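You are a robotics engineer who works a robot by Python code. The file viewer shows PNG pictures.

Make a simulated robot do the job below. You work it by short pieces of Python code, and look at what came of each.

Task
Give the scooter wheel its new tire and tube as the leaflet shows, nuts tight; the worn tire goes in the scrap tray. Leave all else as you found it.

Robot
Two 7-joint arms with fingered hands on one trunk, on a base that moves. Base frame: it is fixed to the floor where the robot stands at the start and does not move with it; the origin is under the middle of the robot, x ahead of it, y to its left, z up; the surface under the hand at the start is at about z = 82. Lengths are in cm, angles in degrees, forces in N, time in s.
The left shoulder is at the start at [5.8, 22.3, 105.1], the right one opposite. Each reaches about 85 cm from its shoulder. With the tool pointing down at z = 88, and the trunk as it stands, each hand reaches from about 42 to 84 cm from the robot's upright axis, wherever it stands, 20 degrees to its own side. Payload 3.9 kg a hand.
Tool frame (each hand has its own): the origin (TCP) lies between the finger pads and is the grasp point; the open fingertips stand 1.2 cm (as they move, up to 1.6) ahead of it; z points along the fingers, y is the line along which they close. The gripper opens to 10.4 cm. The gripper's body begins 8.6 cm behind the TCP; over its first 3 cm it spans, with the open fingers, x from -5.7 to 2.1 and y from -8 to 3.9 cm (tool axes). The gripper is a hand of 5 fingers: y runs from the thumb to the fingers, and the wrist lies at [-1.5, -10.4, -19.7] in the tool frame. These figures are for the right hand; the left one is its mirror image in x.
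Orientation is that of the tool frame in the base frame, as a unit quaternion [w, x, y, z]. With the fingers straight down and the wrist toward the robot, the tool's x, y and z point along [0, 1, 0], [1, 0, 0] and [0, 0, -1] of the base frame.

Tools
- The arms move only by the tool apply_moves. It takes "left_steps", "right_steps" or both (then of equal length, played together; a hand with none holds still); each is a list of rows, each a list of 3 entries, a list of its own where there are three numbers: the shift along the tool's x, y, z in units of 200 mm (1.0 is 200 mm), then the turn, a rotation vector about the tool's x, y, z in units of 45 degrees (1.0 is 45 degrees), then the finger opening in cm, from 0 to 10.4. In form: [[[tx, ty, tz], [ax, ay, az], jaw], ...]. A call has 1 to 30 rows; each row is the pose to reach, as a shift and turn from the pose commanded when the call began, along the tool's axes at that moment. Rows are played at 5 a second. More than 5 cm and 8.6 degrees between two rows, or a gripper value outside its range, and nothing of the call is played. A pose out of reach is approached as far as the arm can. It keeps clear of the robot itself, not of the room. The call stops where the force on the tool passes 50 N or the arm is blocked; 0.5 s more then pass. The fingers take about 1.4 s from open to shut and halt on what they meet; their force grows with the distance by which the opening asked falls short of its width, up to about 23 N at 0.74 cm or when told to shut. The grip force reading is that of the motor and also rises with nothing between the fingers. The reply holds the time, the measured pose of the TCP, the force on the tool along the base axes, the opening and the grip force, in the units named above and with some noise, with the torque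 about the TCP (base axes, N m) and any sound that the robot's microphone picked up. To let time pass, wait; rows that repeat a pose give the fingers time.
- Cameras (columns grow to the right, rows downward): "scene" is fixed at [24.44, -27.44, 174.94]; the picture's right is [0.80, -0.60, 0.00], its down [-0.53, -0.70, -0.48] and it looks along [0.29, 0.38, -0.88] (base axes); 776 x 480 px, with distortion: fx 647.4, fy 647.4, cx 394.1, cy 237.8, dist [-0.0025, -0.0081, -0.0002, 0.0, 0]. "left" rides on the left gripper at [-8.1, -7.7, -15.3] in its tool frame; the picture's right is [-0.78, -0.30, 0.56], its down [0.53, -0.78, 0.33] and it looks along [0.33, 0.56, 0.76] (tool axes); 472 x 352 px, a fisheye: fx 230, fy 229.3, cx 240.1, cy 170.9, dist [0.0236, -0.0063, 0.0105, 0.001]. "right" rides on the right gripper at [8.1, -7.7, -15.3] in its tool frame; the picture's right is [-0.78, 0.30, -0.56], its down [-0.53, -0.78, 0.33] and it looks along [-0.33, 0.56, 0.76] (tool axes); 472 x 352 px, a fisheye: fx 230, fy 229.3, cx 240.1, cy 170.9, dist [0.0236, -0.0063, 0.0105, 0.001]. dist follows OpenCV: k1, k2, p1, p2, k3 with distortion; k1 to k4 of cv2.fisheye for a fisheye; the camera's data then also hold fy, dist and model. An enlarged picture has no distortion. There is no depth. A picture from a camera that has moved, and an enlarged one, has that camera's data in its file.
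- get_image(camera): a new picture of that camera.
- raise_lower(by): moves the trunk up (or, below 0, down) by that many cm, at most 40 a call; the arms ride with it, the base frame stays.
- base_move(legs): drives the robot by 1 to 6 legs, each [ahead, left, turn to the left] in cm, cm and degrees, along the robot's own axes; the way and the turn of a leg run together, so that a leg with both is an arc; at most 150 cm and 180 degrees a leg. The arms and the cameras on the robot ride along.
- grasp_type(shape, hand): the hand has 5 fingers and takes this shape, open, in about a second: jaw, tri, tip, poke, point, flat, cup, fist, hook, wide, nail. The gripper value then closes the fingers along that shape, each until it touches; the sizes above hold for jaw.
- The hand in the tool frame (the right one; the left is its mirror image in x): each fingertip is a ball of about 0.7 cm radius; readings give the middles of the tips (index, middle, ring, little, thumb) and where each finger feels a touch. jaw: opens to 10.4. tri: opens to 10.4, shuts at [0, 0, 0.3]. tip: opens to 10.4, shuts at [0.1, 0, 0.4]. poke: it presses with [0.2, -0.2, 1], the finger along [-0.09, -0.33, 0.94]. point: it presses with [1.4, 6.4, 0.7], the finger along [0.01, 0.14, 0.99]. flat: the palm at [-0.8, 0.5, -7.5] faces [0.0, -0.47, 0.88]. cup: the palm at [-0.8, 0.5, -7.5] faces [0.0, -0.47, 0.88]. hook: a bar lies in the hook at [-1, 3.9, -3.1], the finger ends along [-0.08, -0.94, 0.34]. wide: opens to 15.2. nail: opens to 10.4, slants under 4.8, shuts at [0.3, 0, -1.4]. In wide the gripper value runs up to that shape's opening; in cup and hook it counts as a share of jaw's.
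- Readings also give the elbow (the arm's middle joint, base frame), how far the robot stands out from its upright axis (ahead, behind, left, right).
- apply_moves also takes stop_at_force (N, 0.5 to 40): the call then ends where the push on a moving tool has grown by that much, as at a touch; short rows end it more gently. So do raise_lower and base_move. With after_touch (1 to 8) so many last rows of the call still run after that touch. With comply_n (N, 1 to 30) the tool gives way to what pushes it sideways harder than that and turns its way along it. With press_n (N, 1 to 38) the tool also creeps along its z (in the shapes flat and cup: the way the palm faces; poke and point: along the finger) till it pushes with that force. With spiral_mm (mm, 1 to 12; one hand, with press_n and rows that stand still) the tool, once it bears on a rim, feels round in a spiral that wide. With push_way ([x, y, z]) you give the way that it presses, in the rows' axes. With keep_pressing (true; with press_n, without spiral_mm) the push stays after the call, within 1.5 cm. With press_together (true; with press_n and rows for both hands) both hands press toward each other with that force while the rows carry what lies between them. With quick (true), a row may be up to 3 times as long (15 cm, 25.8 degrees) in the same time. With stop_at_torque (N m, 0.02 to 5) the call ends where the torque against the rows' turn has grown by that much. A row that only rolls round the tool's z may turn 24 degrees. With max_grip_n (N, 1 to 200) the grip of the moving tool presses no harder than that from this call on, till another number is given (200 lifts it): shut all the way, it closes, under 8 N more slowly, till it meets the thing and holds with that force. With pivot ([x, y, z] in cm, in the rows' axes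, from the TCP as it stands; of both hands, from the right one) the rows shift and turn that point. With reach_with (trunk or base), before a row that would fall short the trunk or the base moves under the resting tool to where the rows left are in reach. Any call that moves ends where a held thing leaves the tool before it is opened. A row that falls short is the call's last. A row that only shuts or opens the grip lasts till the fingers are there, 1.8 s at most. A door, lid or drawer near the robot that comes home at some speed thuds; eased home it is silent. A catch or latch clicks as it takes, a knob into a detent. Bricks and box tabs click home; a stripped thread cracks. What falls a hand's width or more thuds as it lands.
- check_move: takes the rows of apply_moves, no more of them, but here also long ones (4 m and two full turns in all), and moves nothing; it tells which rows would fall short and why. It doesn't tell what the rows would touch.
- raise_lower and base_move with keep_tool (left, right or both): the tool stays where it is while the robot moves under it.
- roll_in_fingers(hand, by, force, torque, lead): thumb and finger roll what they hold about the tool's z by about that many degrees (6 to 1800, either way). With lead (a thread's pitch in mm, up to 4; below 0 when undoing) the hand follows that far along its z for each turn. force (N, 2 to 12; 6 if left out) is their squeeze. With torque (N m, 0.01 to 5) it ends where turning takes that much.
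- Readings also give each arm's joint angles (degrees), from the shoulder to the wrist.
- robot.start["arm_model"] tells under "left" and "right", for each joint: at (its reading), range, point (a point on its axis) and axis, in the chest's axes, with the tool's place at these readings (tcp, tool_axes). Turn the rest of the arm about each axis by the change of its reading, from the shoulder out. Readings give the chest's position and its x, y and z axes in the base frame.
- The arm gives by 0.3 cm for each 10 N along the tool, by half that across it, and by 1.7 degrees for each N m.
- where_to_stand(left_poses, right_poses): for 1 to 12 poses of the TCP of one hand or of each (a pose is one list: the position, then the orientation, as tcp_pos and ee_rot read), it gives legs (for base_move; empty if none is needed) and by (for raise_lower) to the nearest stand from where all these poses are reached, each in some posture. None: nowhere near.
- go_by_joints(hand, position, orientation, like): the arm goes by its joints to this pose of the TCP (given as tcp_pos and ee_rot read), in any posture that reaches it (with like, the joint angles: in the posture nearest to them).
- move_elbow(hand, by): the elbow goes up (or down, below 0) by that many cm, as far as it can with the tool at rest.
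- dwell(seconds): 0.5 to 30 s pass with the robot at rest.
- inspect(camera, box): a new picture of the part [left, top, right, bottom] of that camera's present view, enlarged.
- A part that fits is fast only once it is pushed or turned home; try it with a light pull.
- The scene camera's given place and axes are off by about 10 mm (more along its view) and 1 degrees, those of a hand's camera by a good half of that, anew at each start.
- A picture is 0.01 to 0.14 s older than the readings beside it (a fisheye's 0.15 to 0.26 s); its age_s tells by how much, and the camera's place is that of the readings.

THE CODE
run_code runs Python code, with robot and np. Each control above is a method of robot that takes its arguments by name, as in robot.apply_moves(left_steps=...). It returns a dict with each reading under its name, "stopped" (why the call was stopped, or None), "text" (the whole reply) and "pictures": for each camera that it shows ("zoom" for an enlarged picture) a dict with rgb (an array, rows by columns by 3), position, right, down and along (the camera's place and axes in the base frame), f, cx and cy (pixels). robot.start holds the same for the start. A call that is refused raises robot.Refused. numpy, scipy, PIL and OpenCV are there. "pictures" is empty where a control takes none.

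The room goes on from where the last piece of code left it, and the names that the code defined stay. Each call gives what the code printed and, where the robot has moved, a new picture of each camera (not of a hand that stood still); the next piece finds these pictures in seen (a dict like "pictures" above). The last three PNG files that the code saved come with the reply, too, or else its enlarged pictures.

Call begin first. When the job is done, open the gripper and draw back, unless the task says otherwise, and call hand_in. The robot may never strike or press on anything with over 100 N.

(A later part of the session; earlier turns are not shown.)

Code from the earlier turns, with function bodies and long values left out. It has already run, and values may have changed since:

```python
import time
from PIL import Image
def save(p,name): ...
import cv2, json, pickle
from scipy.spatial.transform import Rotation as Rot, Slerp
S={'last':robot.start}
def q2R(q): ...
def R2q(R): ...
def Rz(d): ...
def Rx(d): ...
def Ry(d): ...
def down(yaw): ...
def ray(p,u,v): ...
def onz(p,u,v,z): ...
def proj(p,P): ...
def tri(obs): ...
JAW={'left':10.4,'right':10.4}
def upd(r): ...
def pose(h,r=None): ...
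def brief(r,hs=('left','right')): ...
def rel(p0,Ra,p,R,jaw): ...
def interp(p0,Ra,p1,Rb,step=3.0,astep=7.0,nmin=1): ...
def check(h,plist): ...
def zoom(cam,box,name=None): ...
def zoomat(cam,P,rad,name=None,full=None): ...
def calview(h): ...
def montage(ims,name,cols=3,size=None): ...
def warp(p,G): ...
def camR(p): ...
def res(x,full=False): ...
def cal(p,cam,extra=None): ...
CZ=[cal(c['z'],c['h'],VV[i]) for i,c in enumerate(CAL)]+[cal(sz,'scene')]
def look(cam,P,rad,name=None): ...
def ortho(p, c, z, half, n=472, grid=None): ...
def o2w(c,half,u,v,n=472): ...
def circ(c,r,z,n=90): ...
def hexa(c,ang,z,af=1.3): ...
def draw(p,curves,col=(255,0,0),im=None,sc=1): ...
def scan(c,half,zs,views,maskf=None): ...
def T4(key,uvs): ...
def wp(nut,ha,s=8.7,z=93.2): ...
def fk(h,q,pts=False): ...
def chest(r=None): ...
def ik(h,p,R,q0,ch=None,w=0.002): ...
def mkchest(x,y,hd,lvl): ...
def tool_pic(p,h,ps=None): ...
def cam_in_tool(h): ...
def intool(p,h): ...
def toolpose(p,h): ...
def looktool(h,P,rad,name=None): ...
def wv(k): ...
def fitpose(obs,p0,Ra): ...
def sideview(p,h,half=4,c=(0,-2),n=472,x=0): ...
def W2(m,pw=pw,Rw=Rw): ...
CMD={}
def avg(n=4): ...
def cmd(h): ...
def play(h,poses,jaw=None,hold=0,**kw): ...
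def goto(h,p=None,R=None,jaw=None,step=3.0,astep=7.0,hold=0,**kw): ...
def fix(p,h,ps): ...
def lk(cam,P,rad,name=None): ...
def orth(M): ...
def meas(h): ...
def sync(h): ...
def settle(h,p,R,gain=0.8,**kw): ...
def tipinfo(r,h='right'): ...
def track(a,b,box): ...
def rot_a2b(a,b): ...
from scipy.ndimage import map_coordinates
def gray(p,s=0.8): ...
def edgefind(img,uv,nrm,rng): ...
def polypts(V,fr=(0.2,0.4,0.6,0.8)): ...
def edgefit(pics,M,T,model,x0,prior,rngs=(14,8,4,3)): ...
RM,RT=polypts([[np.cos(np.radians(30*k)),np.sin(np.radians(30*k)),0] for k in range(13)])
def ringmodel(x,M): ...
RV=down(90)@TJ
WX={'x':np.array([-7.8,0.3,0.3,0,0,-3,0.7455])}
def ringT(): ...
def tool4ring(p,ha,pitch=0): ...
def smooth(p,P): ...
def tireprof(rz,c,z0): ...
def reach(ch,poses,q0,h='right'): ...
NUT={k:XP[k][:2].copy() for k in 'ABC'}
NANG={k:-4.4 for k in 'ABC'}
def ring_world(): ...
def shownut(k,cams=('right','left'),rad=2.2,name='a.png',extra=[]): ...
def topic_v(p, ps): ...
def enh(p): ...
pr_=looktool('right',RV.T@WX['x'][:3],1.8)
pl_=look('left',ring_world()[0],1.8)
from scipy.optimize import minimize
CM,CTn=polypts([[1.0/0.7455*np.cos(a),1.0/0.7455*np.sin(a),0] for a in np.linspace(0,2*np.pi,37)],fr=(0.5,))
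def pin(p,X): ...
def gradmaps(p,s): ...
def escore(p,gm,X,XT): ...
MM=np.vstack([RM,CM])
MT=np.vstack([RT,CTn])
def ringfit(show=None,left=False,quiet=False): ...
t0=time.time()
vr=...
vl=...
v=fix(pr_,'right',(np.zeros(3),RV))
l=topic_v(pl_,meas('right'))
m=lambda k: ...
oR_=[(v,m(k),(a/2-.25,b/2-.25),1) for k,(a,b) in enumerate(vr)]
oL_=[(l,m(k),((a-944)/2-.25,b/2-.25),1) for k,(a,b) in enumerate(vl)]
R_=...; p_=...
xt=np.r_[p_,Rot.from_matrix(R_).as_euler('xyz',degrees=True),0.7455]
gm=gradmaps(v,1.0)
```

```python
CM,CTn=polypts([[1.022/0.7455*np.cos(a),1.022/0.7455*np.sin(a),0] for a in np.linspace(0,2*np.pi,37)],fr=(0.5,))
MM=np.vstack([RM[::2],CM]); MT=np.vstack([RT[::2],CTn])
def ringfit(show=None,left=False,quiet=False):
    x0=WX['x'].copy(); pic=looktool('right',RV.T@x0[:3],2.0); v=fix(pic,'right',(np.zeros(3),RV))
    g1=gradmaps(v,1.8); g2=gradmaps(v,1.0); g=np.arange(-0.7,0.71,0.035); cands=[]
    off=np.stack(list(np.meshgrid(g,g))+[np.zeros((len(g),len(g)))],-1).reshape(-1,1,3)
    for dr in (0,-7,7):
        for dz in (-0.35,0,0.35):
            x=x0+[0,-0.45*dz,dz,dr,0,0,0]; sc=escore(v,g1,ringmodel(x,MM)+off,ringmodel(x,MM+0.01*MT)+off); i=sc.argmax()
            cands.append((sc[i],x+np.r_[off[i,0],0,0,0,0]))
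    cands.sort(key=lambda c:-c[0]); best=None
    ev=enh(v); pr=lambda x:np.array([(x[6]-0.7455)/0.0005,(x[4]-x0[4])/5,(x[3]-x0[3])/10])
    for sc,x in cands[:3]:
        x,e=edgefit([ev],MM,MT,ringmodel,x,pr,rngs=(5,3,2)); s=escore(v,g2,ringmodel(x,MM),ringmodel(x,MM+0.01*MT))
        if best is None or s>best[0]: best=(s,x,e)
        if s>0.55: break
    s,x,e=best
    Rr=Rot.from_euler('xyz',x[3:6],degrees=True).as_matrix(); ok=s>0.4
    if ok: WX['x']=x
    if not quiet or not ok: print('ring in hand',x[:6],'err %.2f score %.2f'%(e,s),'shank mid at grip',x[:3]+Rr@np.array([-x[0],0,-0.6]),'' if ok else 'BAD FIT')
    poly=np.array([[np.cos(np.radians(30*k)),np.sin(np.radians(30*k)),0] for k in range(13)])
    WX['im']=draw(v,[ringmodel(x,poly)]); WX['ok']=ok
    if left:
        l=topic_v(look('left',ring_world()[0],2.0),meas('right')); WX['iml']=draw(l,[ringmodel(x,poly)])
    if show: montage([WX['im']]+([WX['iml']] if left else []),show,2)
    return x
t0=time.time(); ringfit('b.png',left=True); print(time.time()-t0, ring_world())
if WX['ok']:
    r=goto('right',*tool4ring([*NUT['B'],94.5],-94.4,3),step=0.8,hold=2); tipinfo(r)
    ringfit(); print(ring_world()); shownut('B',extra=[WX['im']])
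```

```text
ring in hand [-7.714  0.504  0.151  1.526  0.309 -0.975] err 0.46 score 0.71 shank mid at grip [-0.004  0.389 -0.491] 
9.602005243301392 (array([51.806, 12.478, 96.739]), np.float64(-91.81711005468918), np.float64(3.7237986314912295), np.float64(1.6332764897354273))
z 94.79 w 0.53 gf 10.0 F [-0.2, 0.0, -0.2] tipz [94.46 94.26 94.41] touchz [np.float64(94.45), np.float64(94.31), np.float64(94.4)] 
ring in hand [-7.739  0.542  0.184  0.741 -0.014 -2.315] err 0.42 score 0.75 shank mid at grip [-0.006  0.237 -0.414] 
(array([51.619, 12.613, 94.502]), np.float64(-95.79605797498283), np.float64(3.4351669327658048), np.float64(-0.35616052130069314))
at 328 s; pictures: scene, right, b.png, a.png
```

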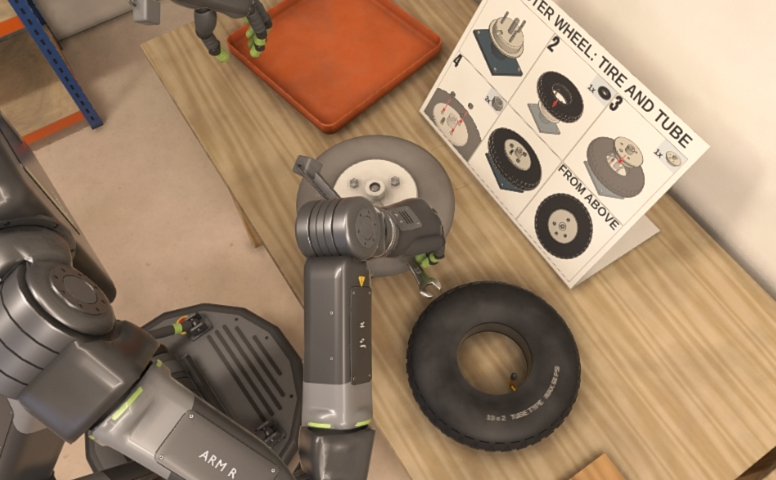

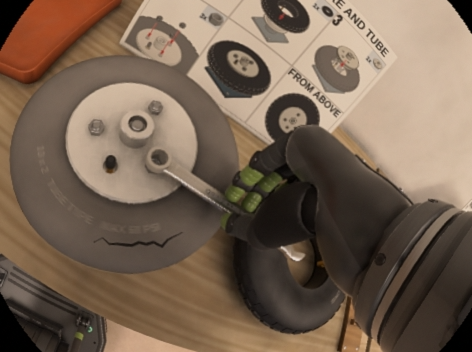

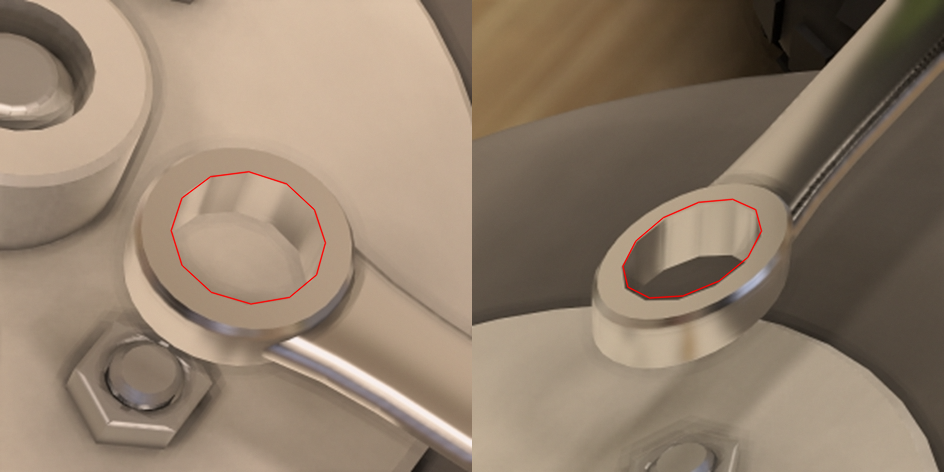

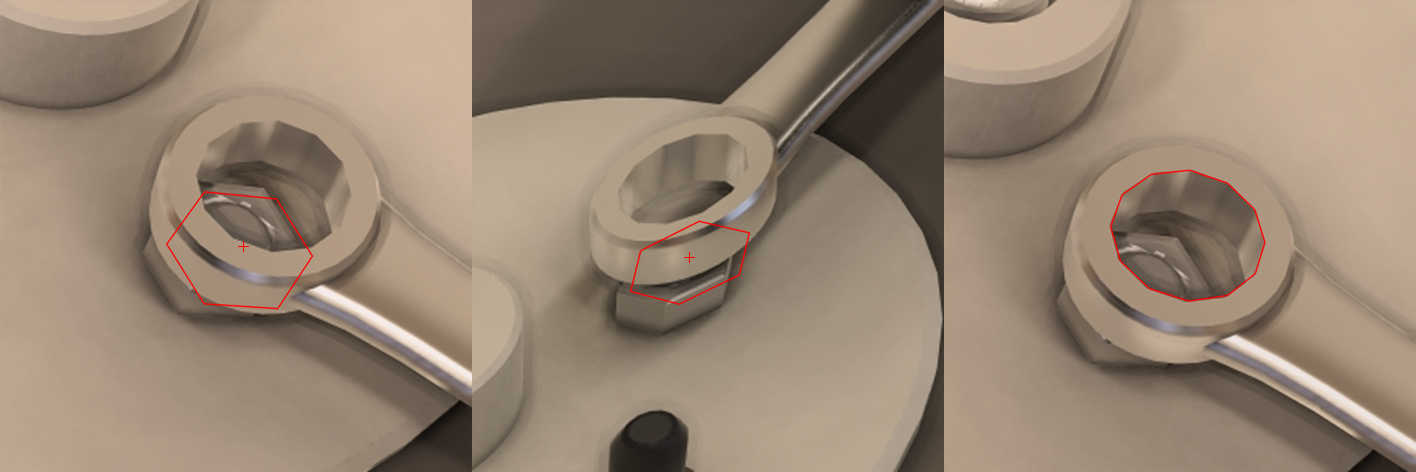

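```python
UC,UT=polypts([[np.cos(a),np.sin(a),0] for a in np.linspace(0,2*np.pi,49)],fr=(0.5,)); UC/=np.linalg.norm(UC[0])
def cmodel(x,M): return M*x[3]+x[:3]
for nm,x0,rg in (('bore',[53.6,15.6,94.2,0.8],(4,3,2)),('boss',[53.6,15.6,94.2,1.4],(3,2,2)),('vhole',[49.68,15.91,92.43,0.7],(4,3,2)),('rim',[53.6,15.6,92.43,6.2],(3,2,2))):
    x,e=edgefit([enh(c) for c in CZ],UC,UT,cmodel,x0,lambda x:np.zeros(1),rngs=rg); print(nm,x,e)
    globals()['F_'+nm]=x
def hubshift(cam,feats=('bore','boss'),show=None):
    p=look(cam,F_bore[:3],2.6); M=np.vstack([cmodel(globals()['F_'+f],UC) for f in feats]); T=np.vstack([UT]*len(feats))
    g=np.arange(-0.5,0.51,0.025); off=np.stack(list(np.meshgrid(g,g))+[np.zeros((len(g),len(g)))],-1).reshape(-1,1,3)
    sc=escore(p,gradmaps(p,1.5),M+off,M+0.01*T+off); d=off[sc.argmax(),0]
    x,e=edgefit([enh(p)],M,T,lambda x,M:M+np.r_[x[:2],0],d[:2],lambda x:np.zeros(1),rngs=(3,2))
    WX['hubim']=draw(p,[circ(globals()['F_'+f][:2]+x,globals()['F_'+f][3],globals()['F_'+f][2]) for f in feats])
    return np.r_[x,0],sc.max(),p
def handpose(h='right'):
    d,s,p=hubshift(h); P,R=toolpose(p,h)
    if s<0.3: print('weak hub fit',s); return meas(h)
    # lateral from picture, height blended with the reading
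    Pm=meas(h)[0]; v=F_bore[:3]-p['position']; dz=Pm[2]-P[2]
    return P-d+v/v[2]*dz,R
def ring_world(vis=True):
    P,R=handpose() if vis else meas('right'); pr,Rr=ringT(); Rw_=R@Rr
    return P+R@pr,round(float(np.degrees(np.arctan2(Rw_[1,0],Rw_[0,0]))),1),round(float(np.degrees(np.arcsin(Rw_[2,0]))),1),round(float(np.degrees(np.arcsin(Rw_[2,1]))),1)
print(hubshift('left')[:2],hubshift('right')[:2]); print(ring_world(),NUT['B'],meas('right')[0],handpose()[0],CMD['right'][0])
Image.fromarray(WX['hubim']).save('a.png')
```

```text
bore [53.607 15.615 94.243  0.848] 0.22720056006319028
boss [53.576 15.6   94.153  1.485] 0.42741650584567953
vhole [49.71  15.918 92.465  0.675] 0.39655126709712435
rim [53.568 15.567 92.492  6.252] 0.7188365507764807
(array([0.134, 0.09 , 0.   ]), np.float64(0.750143580551088)) (array([0.026, 0.16 , 0.   ]), np.float64(0.7382308487547267))
(array([51.643, 12.497, 94.502]), -95.8, 3.4, -0.4) [51.569 12.624] [50.605  4.925 94.786] [50.629  4.809 94.786] [50.603  4.959 94.805]
at 328 s; pictures: a.png
```

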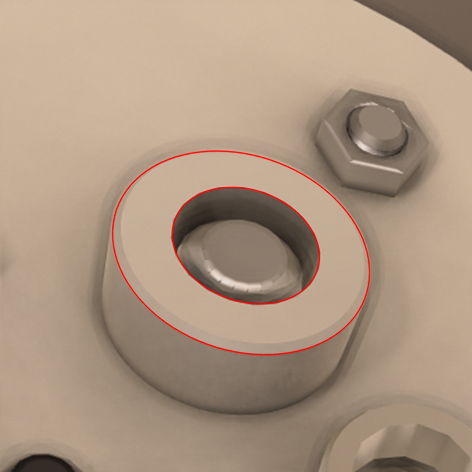

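```python
def handpose(h='right'):
    d,s,p=hubshift(h,('bore',)); P,R=toolpose(p,h)
    if s<0.4: print('weak hub fit',s); return meas(h)
    Pm=meas(h)[0]; v=F_bore[:3]-p['position']; dz=Pm[2]-P[2]
    return P-d+v/v[2]*dz,R
def ringgo(k,z,ha,pitch=3,step=0.25,gain=1.0,off=(0,0),**kw):
    P,R=handpose(); c=cmd('right')
    CMD['right']=(c[0]+np.array([gain,gain,0.5*gain])*(P-c[0]),Rot.from_rotvec(0.5*gain*Rot.from_matrix(R@c[1].T).as_rotvec()).as_matrix()@c[1])
    r=goto('right',*tool4ring([NUT[k][0]+off[0],NUT[k][1]+off[1],z],ha,pitch),step=step,hold=2,**kw); tipinfo(r)
    ringfit(); rw=ring_world(); print('  ring-nut',rw[0][:2]-NUT[k],'z %.2f'%rw[0][2],rw[1:]); return r
r=ringgo('B',94.1,-94.4)
ims=[look('left',[*NUT['B'],93.3],2.2)]
r=ringgo('B',93.5,-94.4,stop_at_force=4)
ims+=[look('left',[*NUT['B'],93.3],2.2),WX['im']]
montage(ims,'a.png')
```

```text
z 94.29 w 0.53 gf 10.3 F [-0.1, -0.6, -0.7] tipz [93.97 93.76 93.91] touchz [np.float64(93.92), np.float64(93.86), np.float64(93.85)] 
ring in hand [-7.737  0.524  0.217  0.525  0.117 -2.378] err 0.38 score 0.84 shank mid at grip [-0.008  0.209 -0.399] 
  ring-nut [-0.087  0.031] z 94.10 (-94.4, 2.9, -0.5)
z 93.82 w 0.57 gf 10.2 F [0.7, 1.0, -1.1] tipz [93.51 93.3  93.35] touchz [np.float64(93.45), np.float64(93.32), np.float64(93.34)] 
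ring in hand [-7.701  0.463  0.69   0.413  3.559 -2.047] err 0.37 score 0.83 shank mid at grip [-0.057  0.194 -0.387] 
  ring-nut [-0.136 -0.055] z 94.10 (-93.9, -0.5, -0.2)
at 330 s; pictures: scene, right, a.png
```

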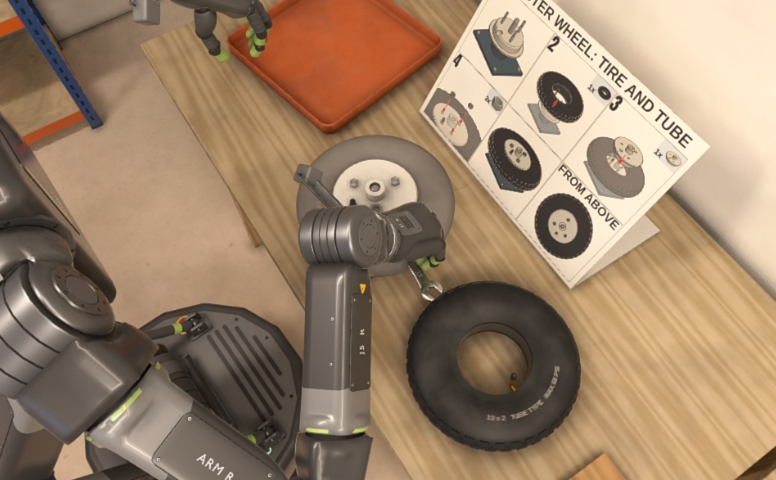

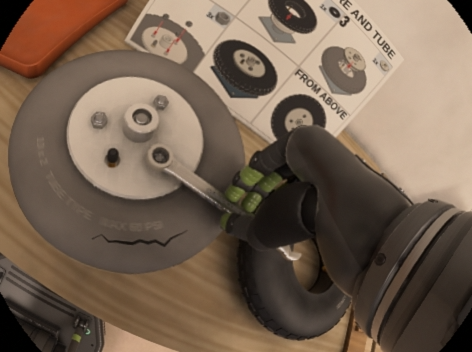

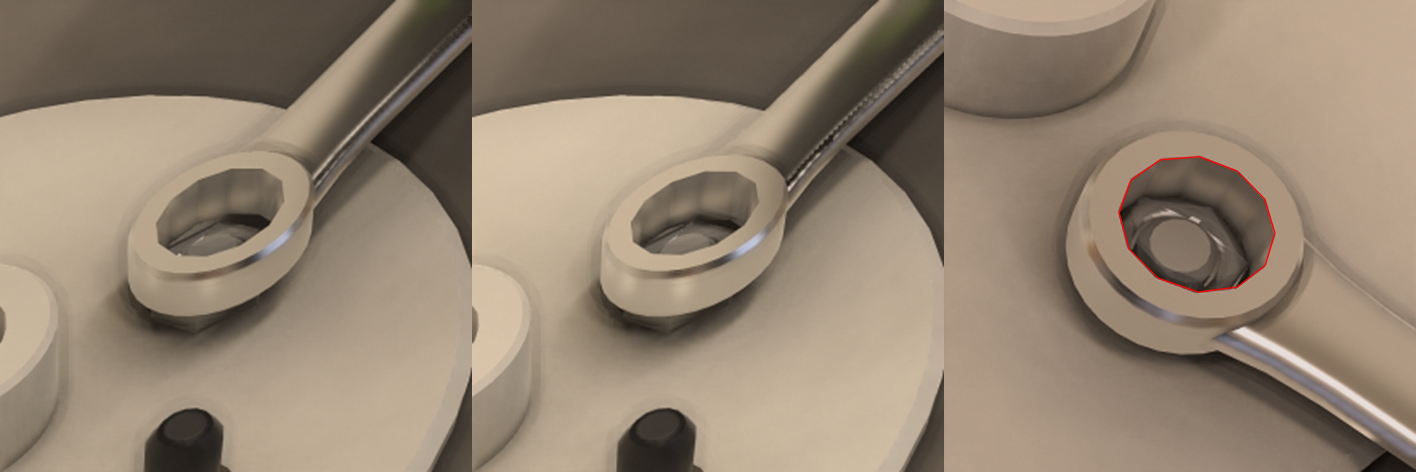

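```python
def nudge(d,dyaw=0,dpitch=0,hold=2,about=None,rep=True,**kw):
    p,R=cmd('right'); pr,Rr=ringT(); c=p+R@pr if about is None else np.array(about)
    ax=R@Rr[:,1]; M=Rz(dyaw)@Rot.from_rotvec(-ax*dpitch,degrees=True).as_matrix()
    r=goto('right',c+M@(p-c)+np.array(d),M@R,step=0.3,astep=2,hold=hold,**kw)
    if rep: report(r)
    return r
def report(r=None,k=None):
    if r is not None: tipinfo(r)
    ringfit(); rw=ring_world(); k=k or min('ABC',key=lambda n:np.linalg.norm(NUT[n]-rw[0][:2])); print('  ring-nut',k,rw[0][:2]-NUT[k],'z %.2f'%rw[0][2],rw[1:]); S['rw']=rw
    return rw
r=nudge([0.14,0.05,0])
montage([look('left',[*NUT['B'],93.3],2.2),WX['im']],'a.png',2)
```

```text
z 93.77 w 0.65 gf 10.3 F [-0.6, 0.0, -0.2] tipz [93.45 93.25 93.43] touchz [np.float64(93.38), np.float64(93.43), np.float64(93.37)] 
ring in hand [-7.687  0.305  0.715  0.227  3.575 -1.635] err 0.37 score 0.85 shank mid at grip [-0.055  0.089 -0.363] 
  ring-nut B [-0.102 -0.034] z 94.05 (-93.6, -0.4, -0.4)
at 331 s; pictures: scene, a.png
```

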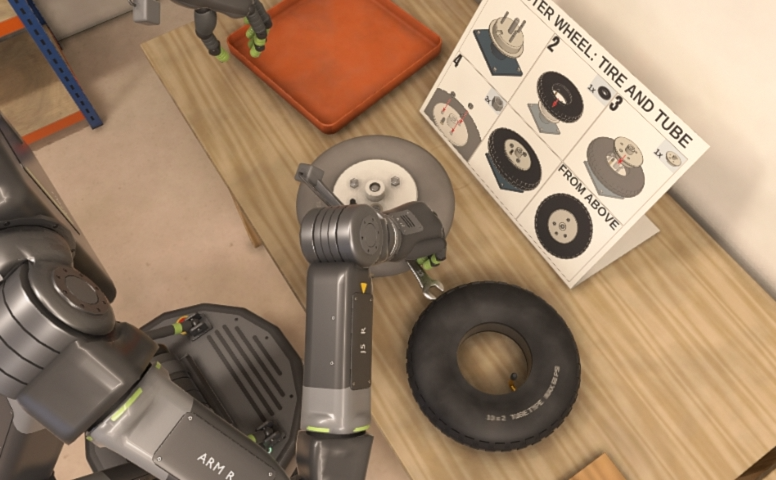

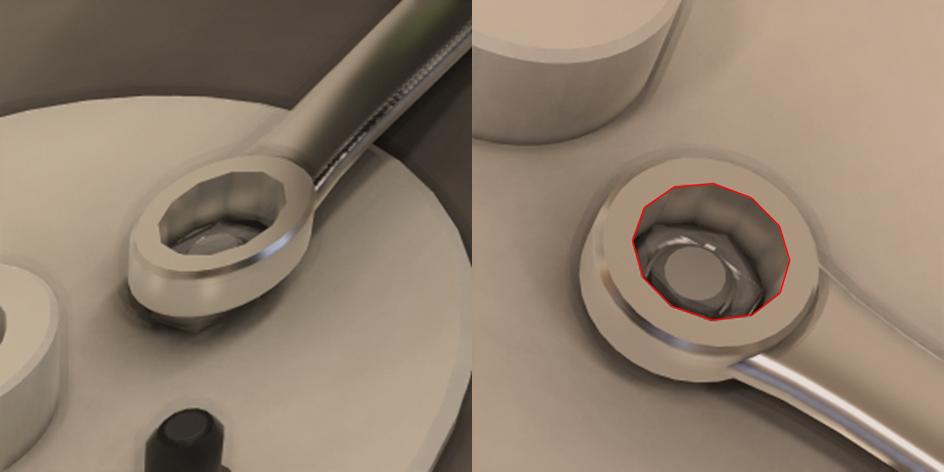

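```python
def hubcorr(p,d):
    q=dict(p); q['position']=np.array(p['position'])-d; return q
POLY=np.array([[np.cos(np.radians(30*k)),np.sin(np.radians(30*k)),0] for k in range(13)])
def ring2(k,show='a.png',x0=None):
    rw=S['rw']; x=np.r_[rw[0],rw[3],-rw[2],rw[1],0.7455] if x0 is None else x0; pics=[]
    for c in ('right','left'):
        d,s,_=hubshift(c,('bore',))
        if s<0.4: print('weak hub',c,s); d=np.zeros(3)
        pics.append(hubcorr(look(c,x[:3]-[0,0,.3],1.7),d))
    # slide along the right camera's ray to fit the left picture
    v=x[:3]-pics[0]['position']; v/=np.linalg.norm(v); ts=np.arange(-0.6,0.61,0.02); off=(ts[:,None]*v)[:,None,:]
    sc=escore(pics[1],gradmaps(pics[1],1.5),ringmodel(x,MM)+off,ringmodel(x,MM+0.01*MT)+off); x[:3]+=off[sc.argmax(),0]
    x,e=edgefit([enh(p) for p in pics],MM,MT,ringmodel,x,lambda y:np.array([(y[6]-0.7455)/0.0005]),rngs=(5,3,2))
    print('  2-view ring-nut',x[:2]-NUT[k],'ztop %.2f roll %.1f pitch(up) %.1f yaw %.1f err %.2f'%(x[2],x[3],-x[4],x[5],e))
    ims=[]
    for p in pics:
        im=draw(p,[ringmodel(x,POLY)],sc=1.5); im=draw(p,[hexa(NUT[k],NANG[k],93.0)],(0,255,0),im,1.5); ims.append(im)
    if show: montage(ims,show,2)
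    S['r2']=x; S['r2pics']=pics; return x
x=ring2('B'); montage([cv2.resize(enh(p)['rgb'],None,fx=1.5,fy=1.5) for p in S['r2pics']],'b.png',2)
```

```text
2-view ring-nut [-0.05  -0.023] ztop 93.98 roll -0.3 pitch(up) -1.1 yaw -92.9 err 0.37
at 331 s; pictures: a.png, b.png
```

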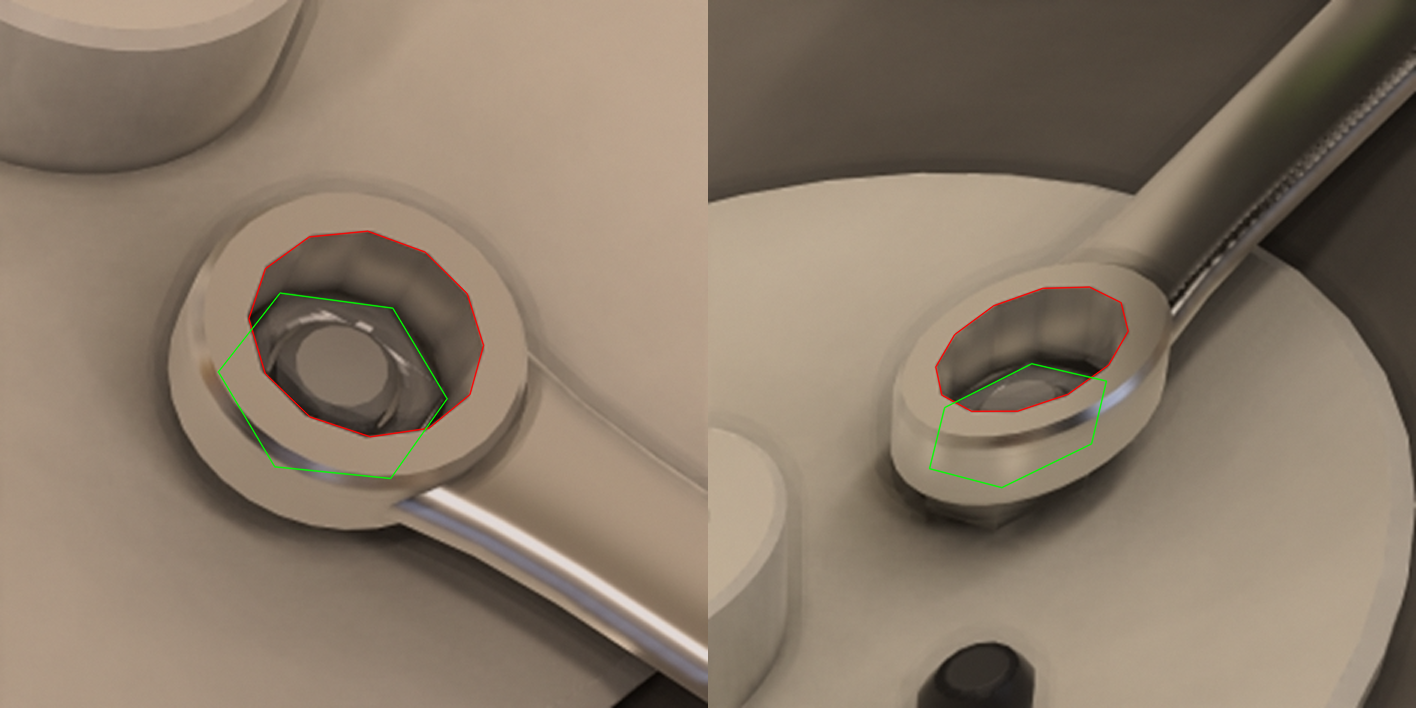

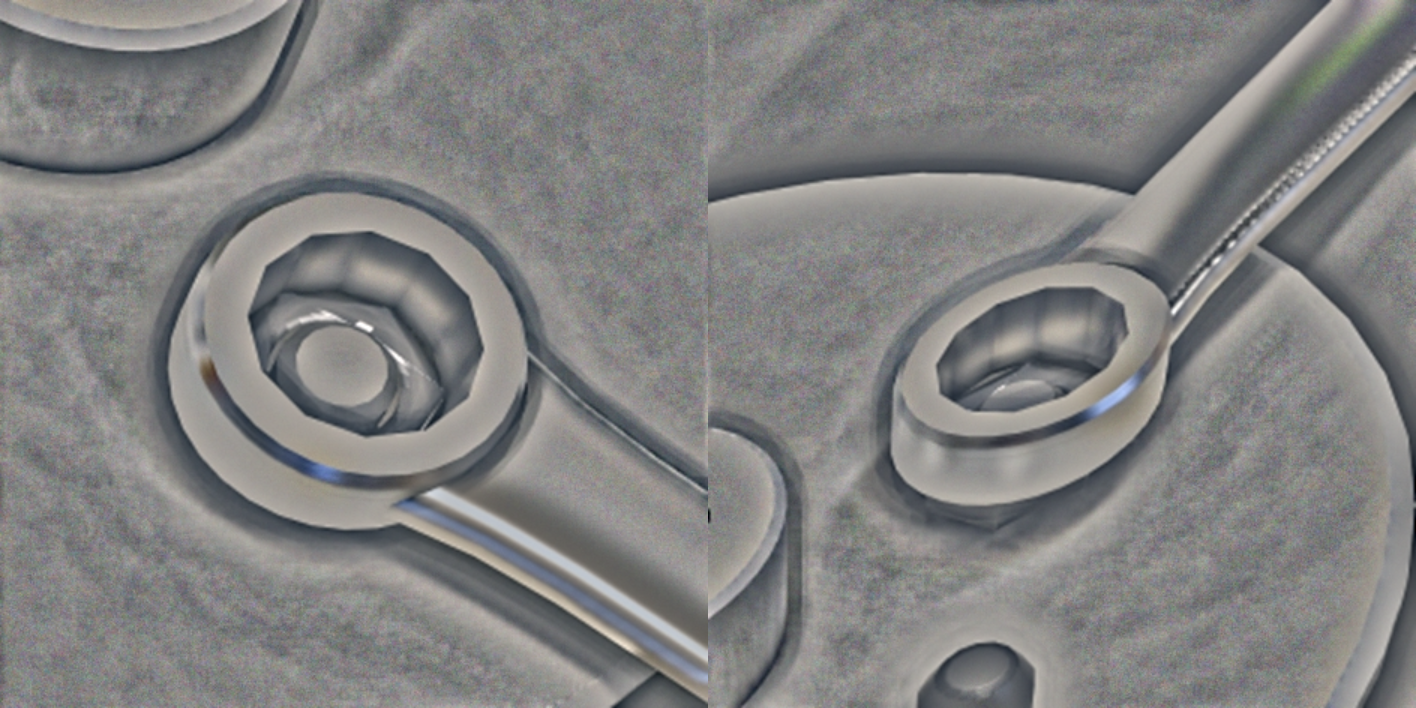

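```python
r=nudge([0.1,0.02,0],dyaw=-1.0)
r=nudge([0,0,-0.25],dpitch=2)
x=ring2('B')
```

```text
z 93.78 w 0.65 gf 10.0 F [-0.3, -0.7, 0.2] tipz [93.47 93.26 93.44] touchz [np.float64(93.38), np.float64(93.38), np.float64(93.42)] 
ring in hand [-7.694  0.316  0.698  0.161  3.754 -0.904] err 0.38 score 0.77 shank mid at grip [-0.057  0.197 -0.405] 
  ring-nut B [ 0.006 -0.051] z 94.04 (-93.9, -0.5, -0.6)
z 93.83 w 0.65 gf 9.8 F [1.2, 0.2, -0.8] tipz [93.49 93.35 93.49] touchz [np.float64(93.46), np.float64(93.5), np.float64(93.34)] 
ring in hand [-7.675  0.347  0.877  0.059  5.089 -0.911] err 0.39 score 0.78 shank mid at grip [-0.084  0.227 -0.401] 
  ring-nut B [0.074 0.04 ] z 94.01 (-93.9, 0.1, -0.5)
  2-view ring-nut [0.107 0.024] ztop 93.94 roll -0.1 pitch(up) -0.7 yaw -94.0 err 0.49
at 332 s; pictures: scene, a.png
```

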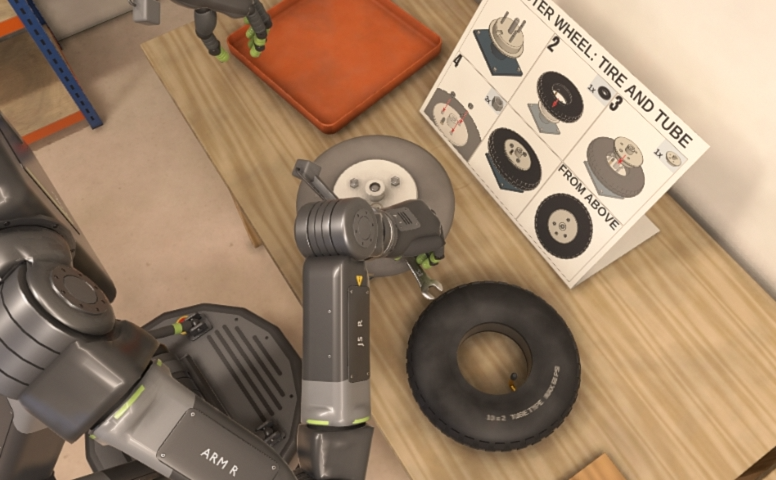

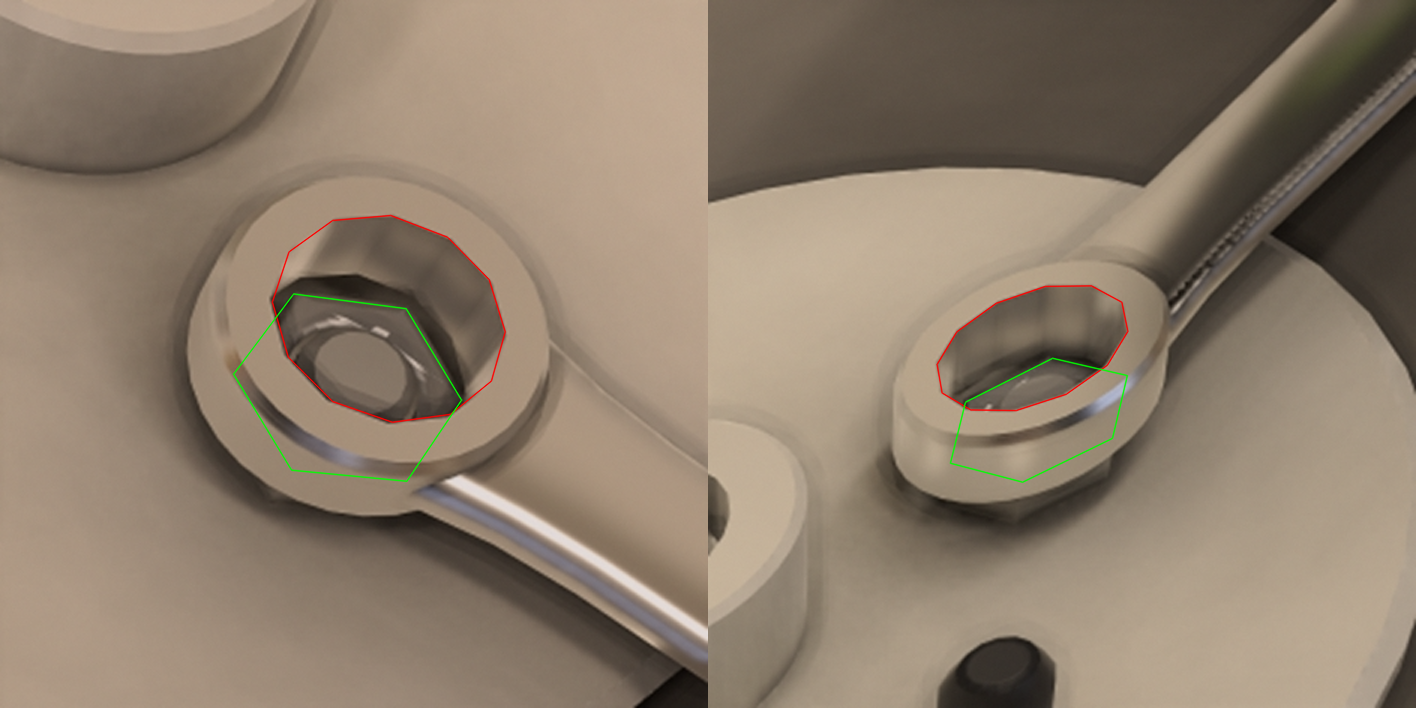

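```python
r=nudge([-0.11,-0.02,0])
for i in range(3):
    rw=S['rw']; d=np.r_[NUT['B']-rw[0][:2]-[0.035,0],0]*0.7
    r=nudge(d,dyaw=10,stop_at_force=5); print(r['right_wrist_torque'])
    if r['stopped'] or S['rw'][0][2]<93.8: break
x=ring2('B')
```

```text
z 93.82 w 0.65 gf 10.0 F [0.4, 0.3, -0.8] tipz [93.48 93.34 93.47] touchz [np.float64(93.53), np.float64(93.49), np.float64(93.44)] 
ring in hand [-7.663  0.439  0.926 -0.103  5.566 -2.629] err 0.42 score 0.81 shank mid at grip [-0.102  0.091 -0.414] 
  ring-nut B [-0.03 -0.  ] z 94.05 (-95.6, -0.4, -0.5)
z 93.79 w 0.66 gf 10.2 F [0.8, 0.0, 0.1] tipz [93.46 93.31 93.5 ] touchz [np.float64(93.44), np.float64(93.44), np.float64(93.45)] 
ring in hand [-7.685  0.435  0.95  -0.492  5.556 -2.089] err 0.41 score 0.79 shank mid at grip [-0.099  0.153 -0.392] 
  ring-nut B [0.064 0.035] z 94.05 (-85.3, -0.4, -1.1)
[0.02, -0.03, 0.02]
z 93.79 w 0.71 gf 9.6 F [-0.6, 0.3, -1.1] tipz [93.45 93.31 93.5 ] touchz [np.float64(93.42), np.float64(93.42), np.float64(93.35)] 
ring in hand [-7.678  0.47   0.968 -0.023  5.609 -4.265] err 0.38 score 0.82 shank mid at grip [-0.116 -0.094 -0.38 ] 
  ring-nut B [ 0.053 -0.021] z 94.05 (-77.6, -0.4, -0.4)
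[0.0, 0.0, -0.02]
z 93.75 w 0.71 gf 10.4 F [-0.3, 0.2, -1.4] tipz [93.41 93.27 93.45] touchz [np.float64(93.38), np.float64(93.47), np.float64(93.32)] 
ring in hand [-7.661  0.404  1.024 -0.322  6.022 -1.988] err 0.45 score 0.84 shank mid at grip [-0.11   0.138 -0.376] 
  ring-nut B [-0.035  0.101] z 94.06 (-65.3, -0.8, -0.8)
[0.01, -0.04, 0.02]
  2-view ring-nut [-0.02   0.108] ztop 94.04 roll -0.6 pitch(up) -1.4 yaw -65.0 err 0.41
at 338 s; pictures: scene, right, a.png
```

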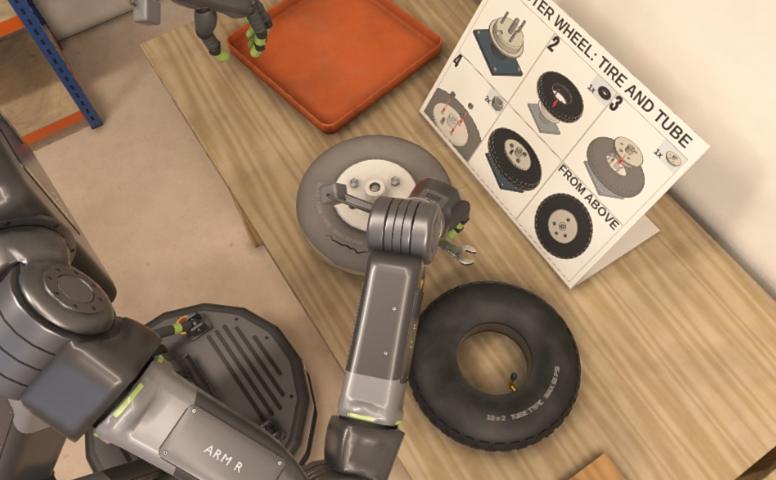

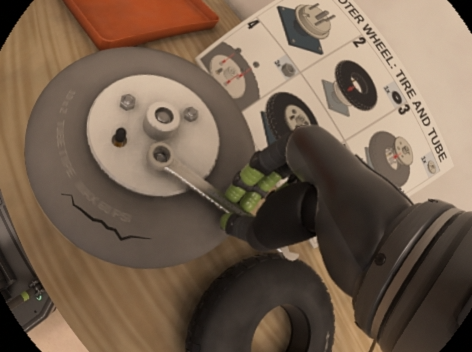

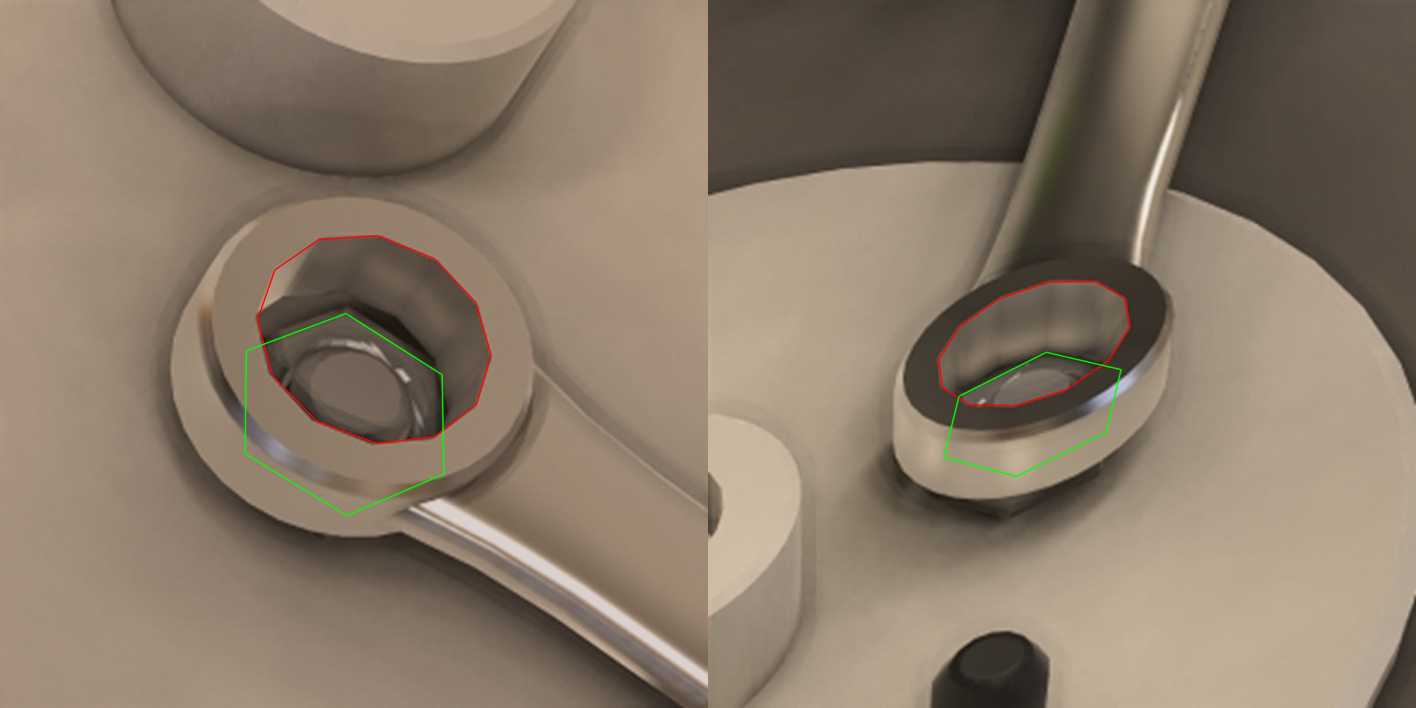

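```python
r=nudge([0.02,-0.11,0],dyaw=0.5)
x=ring2('B',None)
if x[2]>93.8:
    r=nudge(np.r_[NUT['B']-x[:2],-0.2]); x=ring2('B')
```

```text
z 93.89 w 0.71 gf 10.2 F [-0.3, -0.3, -0.9] tipz [93.56 93.41 93.6 ] touchz [np.float64(93.5), np.float64(93.55), np.float64(93.53)] 
ring in hand [-7.661  0.402  1.027 -0.278  6.029 -1.893] err 0.42 score 0.82 shank mid at grip [-0.11   0.15  -0.375] 
  ring-nut B [-0.12 -0.07] z 94.23 (-64.4, -0.9, -0.8)
  2-view ring-nut [-0.013 -0.023] ztop 94.02 roll 0.4 pitch(up) -1.5 yaw -62.6 err 0.66
z 93.64 w 0.71 gf 9.5 F [-0.2, -0.6, -1.7] tipz [93.3  93.16 93.34] touchz [np.float64(93.35), np.float64(93.38), np.float64(93.3)] 
ring in hand [-7.652  0.41   1.083 -0.086  6.524 -1.962] err 0.43 score 0.82 shank mid at grip [-0.122  0.151 -0.383] 
  ring-nut B [-0.045 -0.059] z 94.02 (-64.5, -1.3, -0.5)
  2-view ring-nut [ 0.01  -0.036] ztop 93.91 roll 0.2 pitch(up) -1.8 yaw -63.8 err 0.48
at 340 s; pictures: scene, a.png
```

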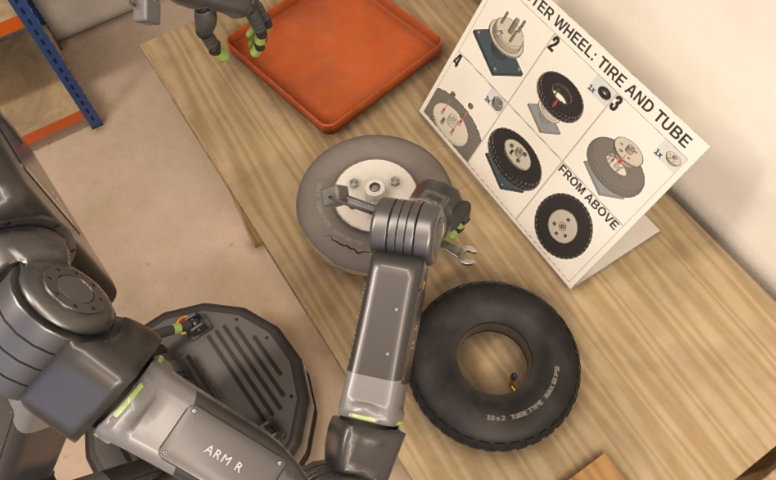

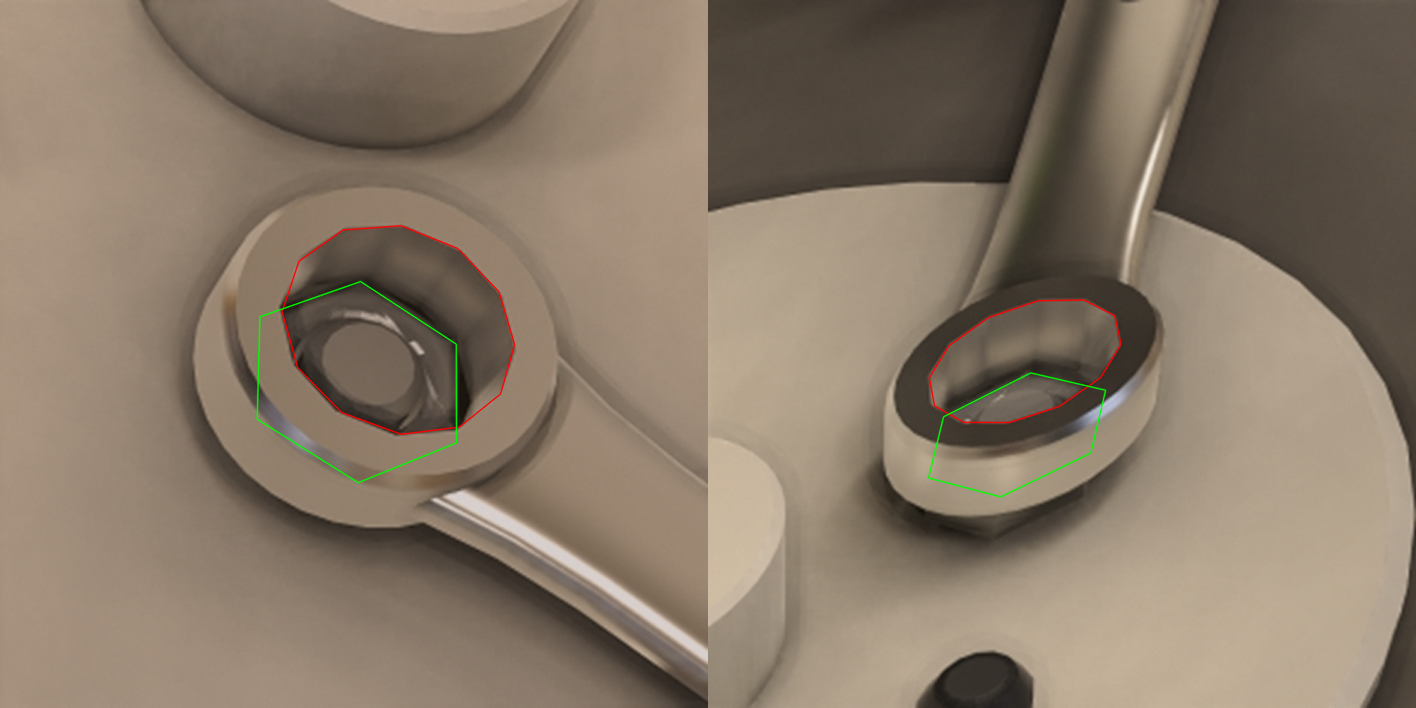

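```python
r=upd(robot.grasp_type(shape='poke',hand='left')); print(r['left_fingertips'],r['left_gripper_width']); JAW['left']=0
PK=np.array(r['left_fingertips'][0])
def pokepose(P,yaw,tilt=30):
    R=down(yaw)@Rx(-tilt); return np.array(P)-R@PK,R
x=S['r2']; hd=np.array([np.cos(np.radians(x[5])),np.sin(np.radians(x[5])),0])
tgt=x[:3]+hd*1.7+[0,0,-0.37+0.7]
for yaw in (-70,-90):
  for tilt in (30,45):
    print(yaw,tilt); c=check('left',[pokepose(tgt+[0,6,6],yaw,tilt),pokepose(tgt+[0,0,2],yaw,tilt),pokepose(tgt-[0,0,.7],yaw,tilt)])
```

```text
[[-0.21, 0.37, 0.4], [0.87, -0.34, -4.52], [2.46, -0.82, -4.92], [3.84, -0.84, -5.65], [-1.13, 0.07, -3.72]] 0.0
-70 30
every row is in reach
left fingertips at the last pose, as now bent (base frame): [[52.3, 11.1, 93.6], [52.3, 14.4, 97.5], [53.6, 15.5, 97.6], [54.7, 16.4, 98.2], [50.7, 13.1, 97.1]]
-70 45
every row is in reach
left fingertips at the last pose, as now bent (base frame): [[52.3, 11.1, 93.6], [52.0, 15.2, 96.6], [53.3, 16.4, 96.5], [54.3, 17.4, 97.0], [50.4, 13.9, 96.3]]
-90 30
every row is in reach
left fingertips at the last pose, as now bent (base frame): [[52.3, 11.1, 93.6], [53.4, 14.2, 97.5], [55.0, 14.8, 97.6], [56.3, 15.3, 98.2], [51.4, 13.6, 97.1]]
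-90 45
every row is in reach
left fingertips at the last pose, as now bent (base frame): [[52.3, 11.1, 93.6], [53.4, 15.1, 96.6], [55.0, 15.7, 96.5], [56.3, 16.4, 97.0], [51.4, 14.4, 96.3]]
at 341 s; pictures: scene, left
```

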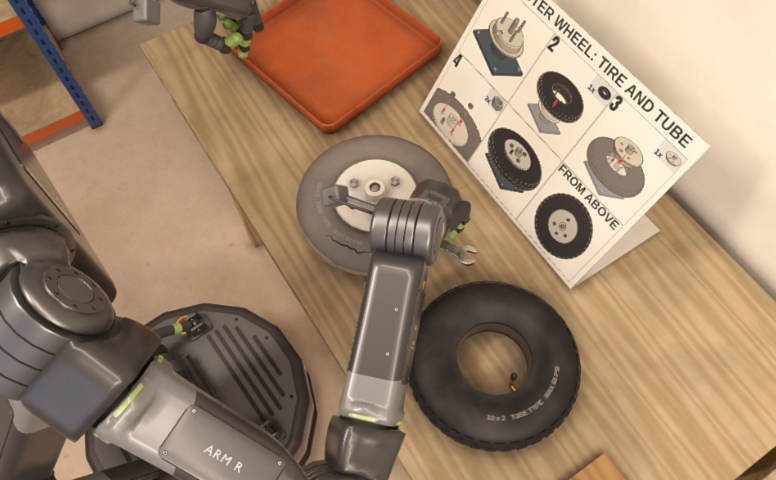

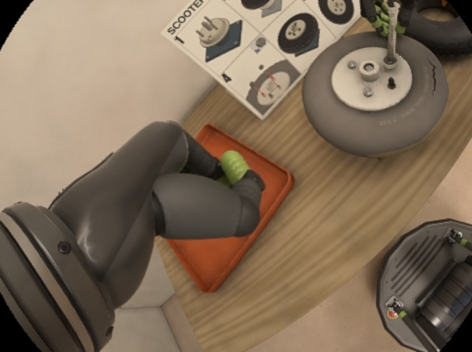

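```python
sync('left')
r=goto('left',*pokepose(tgt+[-2,12,9],-70,30)); brief(r,['left'])
r=goto('left',*pokepose(tgt+[0,0,1.5],-70,30),step=1.5,hold=2,stop_at_force=5); brief(r)
a=look('right',tgt,4); b=look('left',tgt,5)
P,R=meas('left'); tp=P+R@np.array(r['left_fingertips'][0]); print(tp,tgt)
montage([draw(a,[tp[None],tgt[None]]),draw(b,[tp[None],tgt[None]])],'a.png',2)
```

```text
left pos [ 50.27  23.7  103.42] z [ 0.166 -0.473 -0.865] yaw -69.9 F [0.6, -0.3, -0.1] T [0.01, 0.02, 0.0] w 0.0 gf 0.0 J [63.3, 36.7, -68.8, 118.5, 63.9, -36.7, 9.0]
t 344.3 stopped None ['right_touch: [[0.64, 0.71, 0.41], [-1.13, 0.63, 0.32], [-2.67, 0.54, 0.41], -, [-0.07, -0.69, 0.24]]']
left pos [52.29 11.76 95.83] z [ 0.164 -0.473 -0.865] yaw -69.9 F [0.4, 0.2, 0.5] T [-0.01, -0.01, -0.03] w 0.0 gf 0.1 J [57.0, 14.9, -73.4, 98.8, 48.5, -33.7, 10.7]
right pos [54.63  5.59 93.59] z [-0.003  0.03  -1.   ] yaw 27.6 F [-0.3, -0.4, -0.6] T [0.02, 0.01, -0.01] w 0.72 gf 10.2 J [31.9, 55.5, -30.4, 116.7, 58.1, -70.0, 14.1]
t 350.6 stopped None ['right_touch: [[0.58, 0.62, 0.41], [-1.11, 0.57, 0.31], [-2.56, 0.37, 0.36], -, [0.05, -0.69, 0.34]]']
[52.206 11.49  95.7  ] [52.331 11.063 94.243]
at 351 s; pictures: scene, left, a.png
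```

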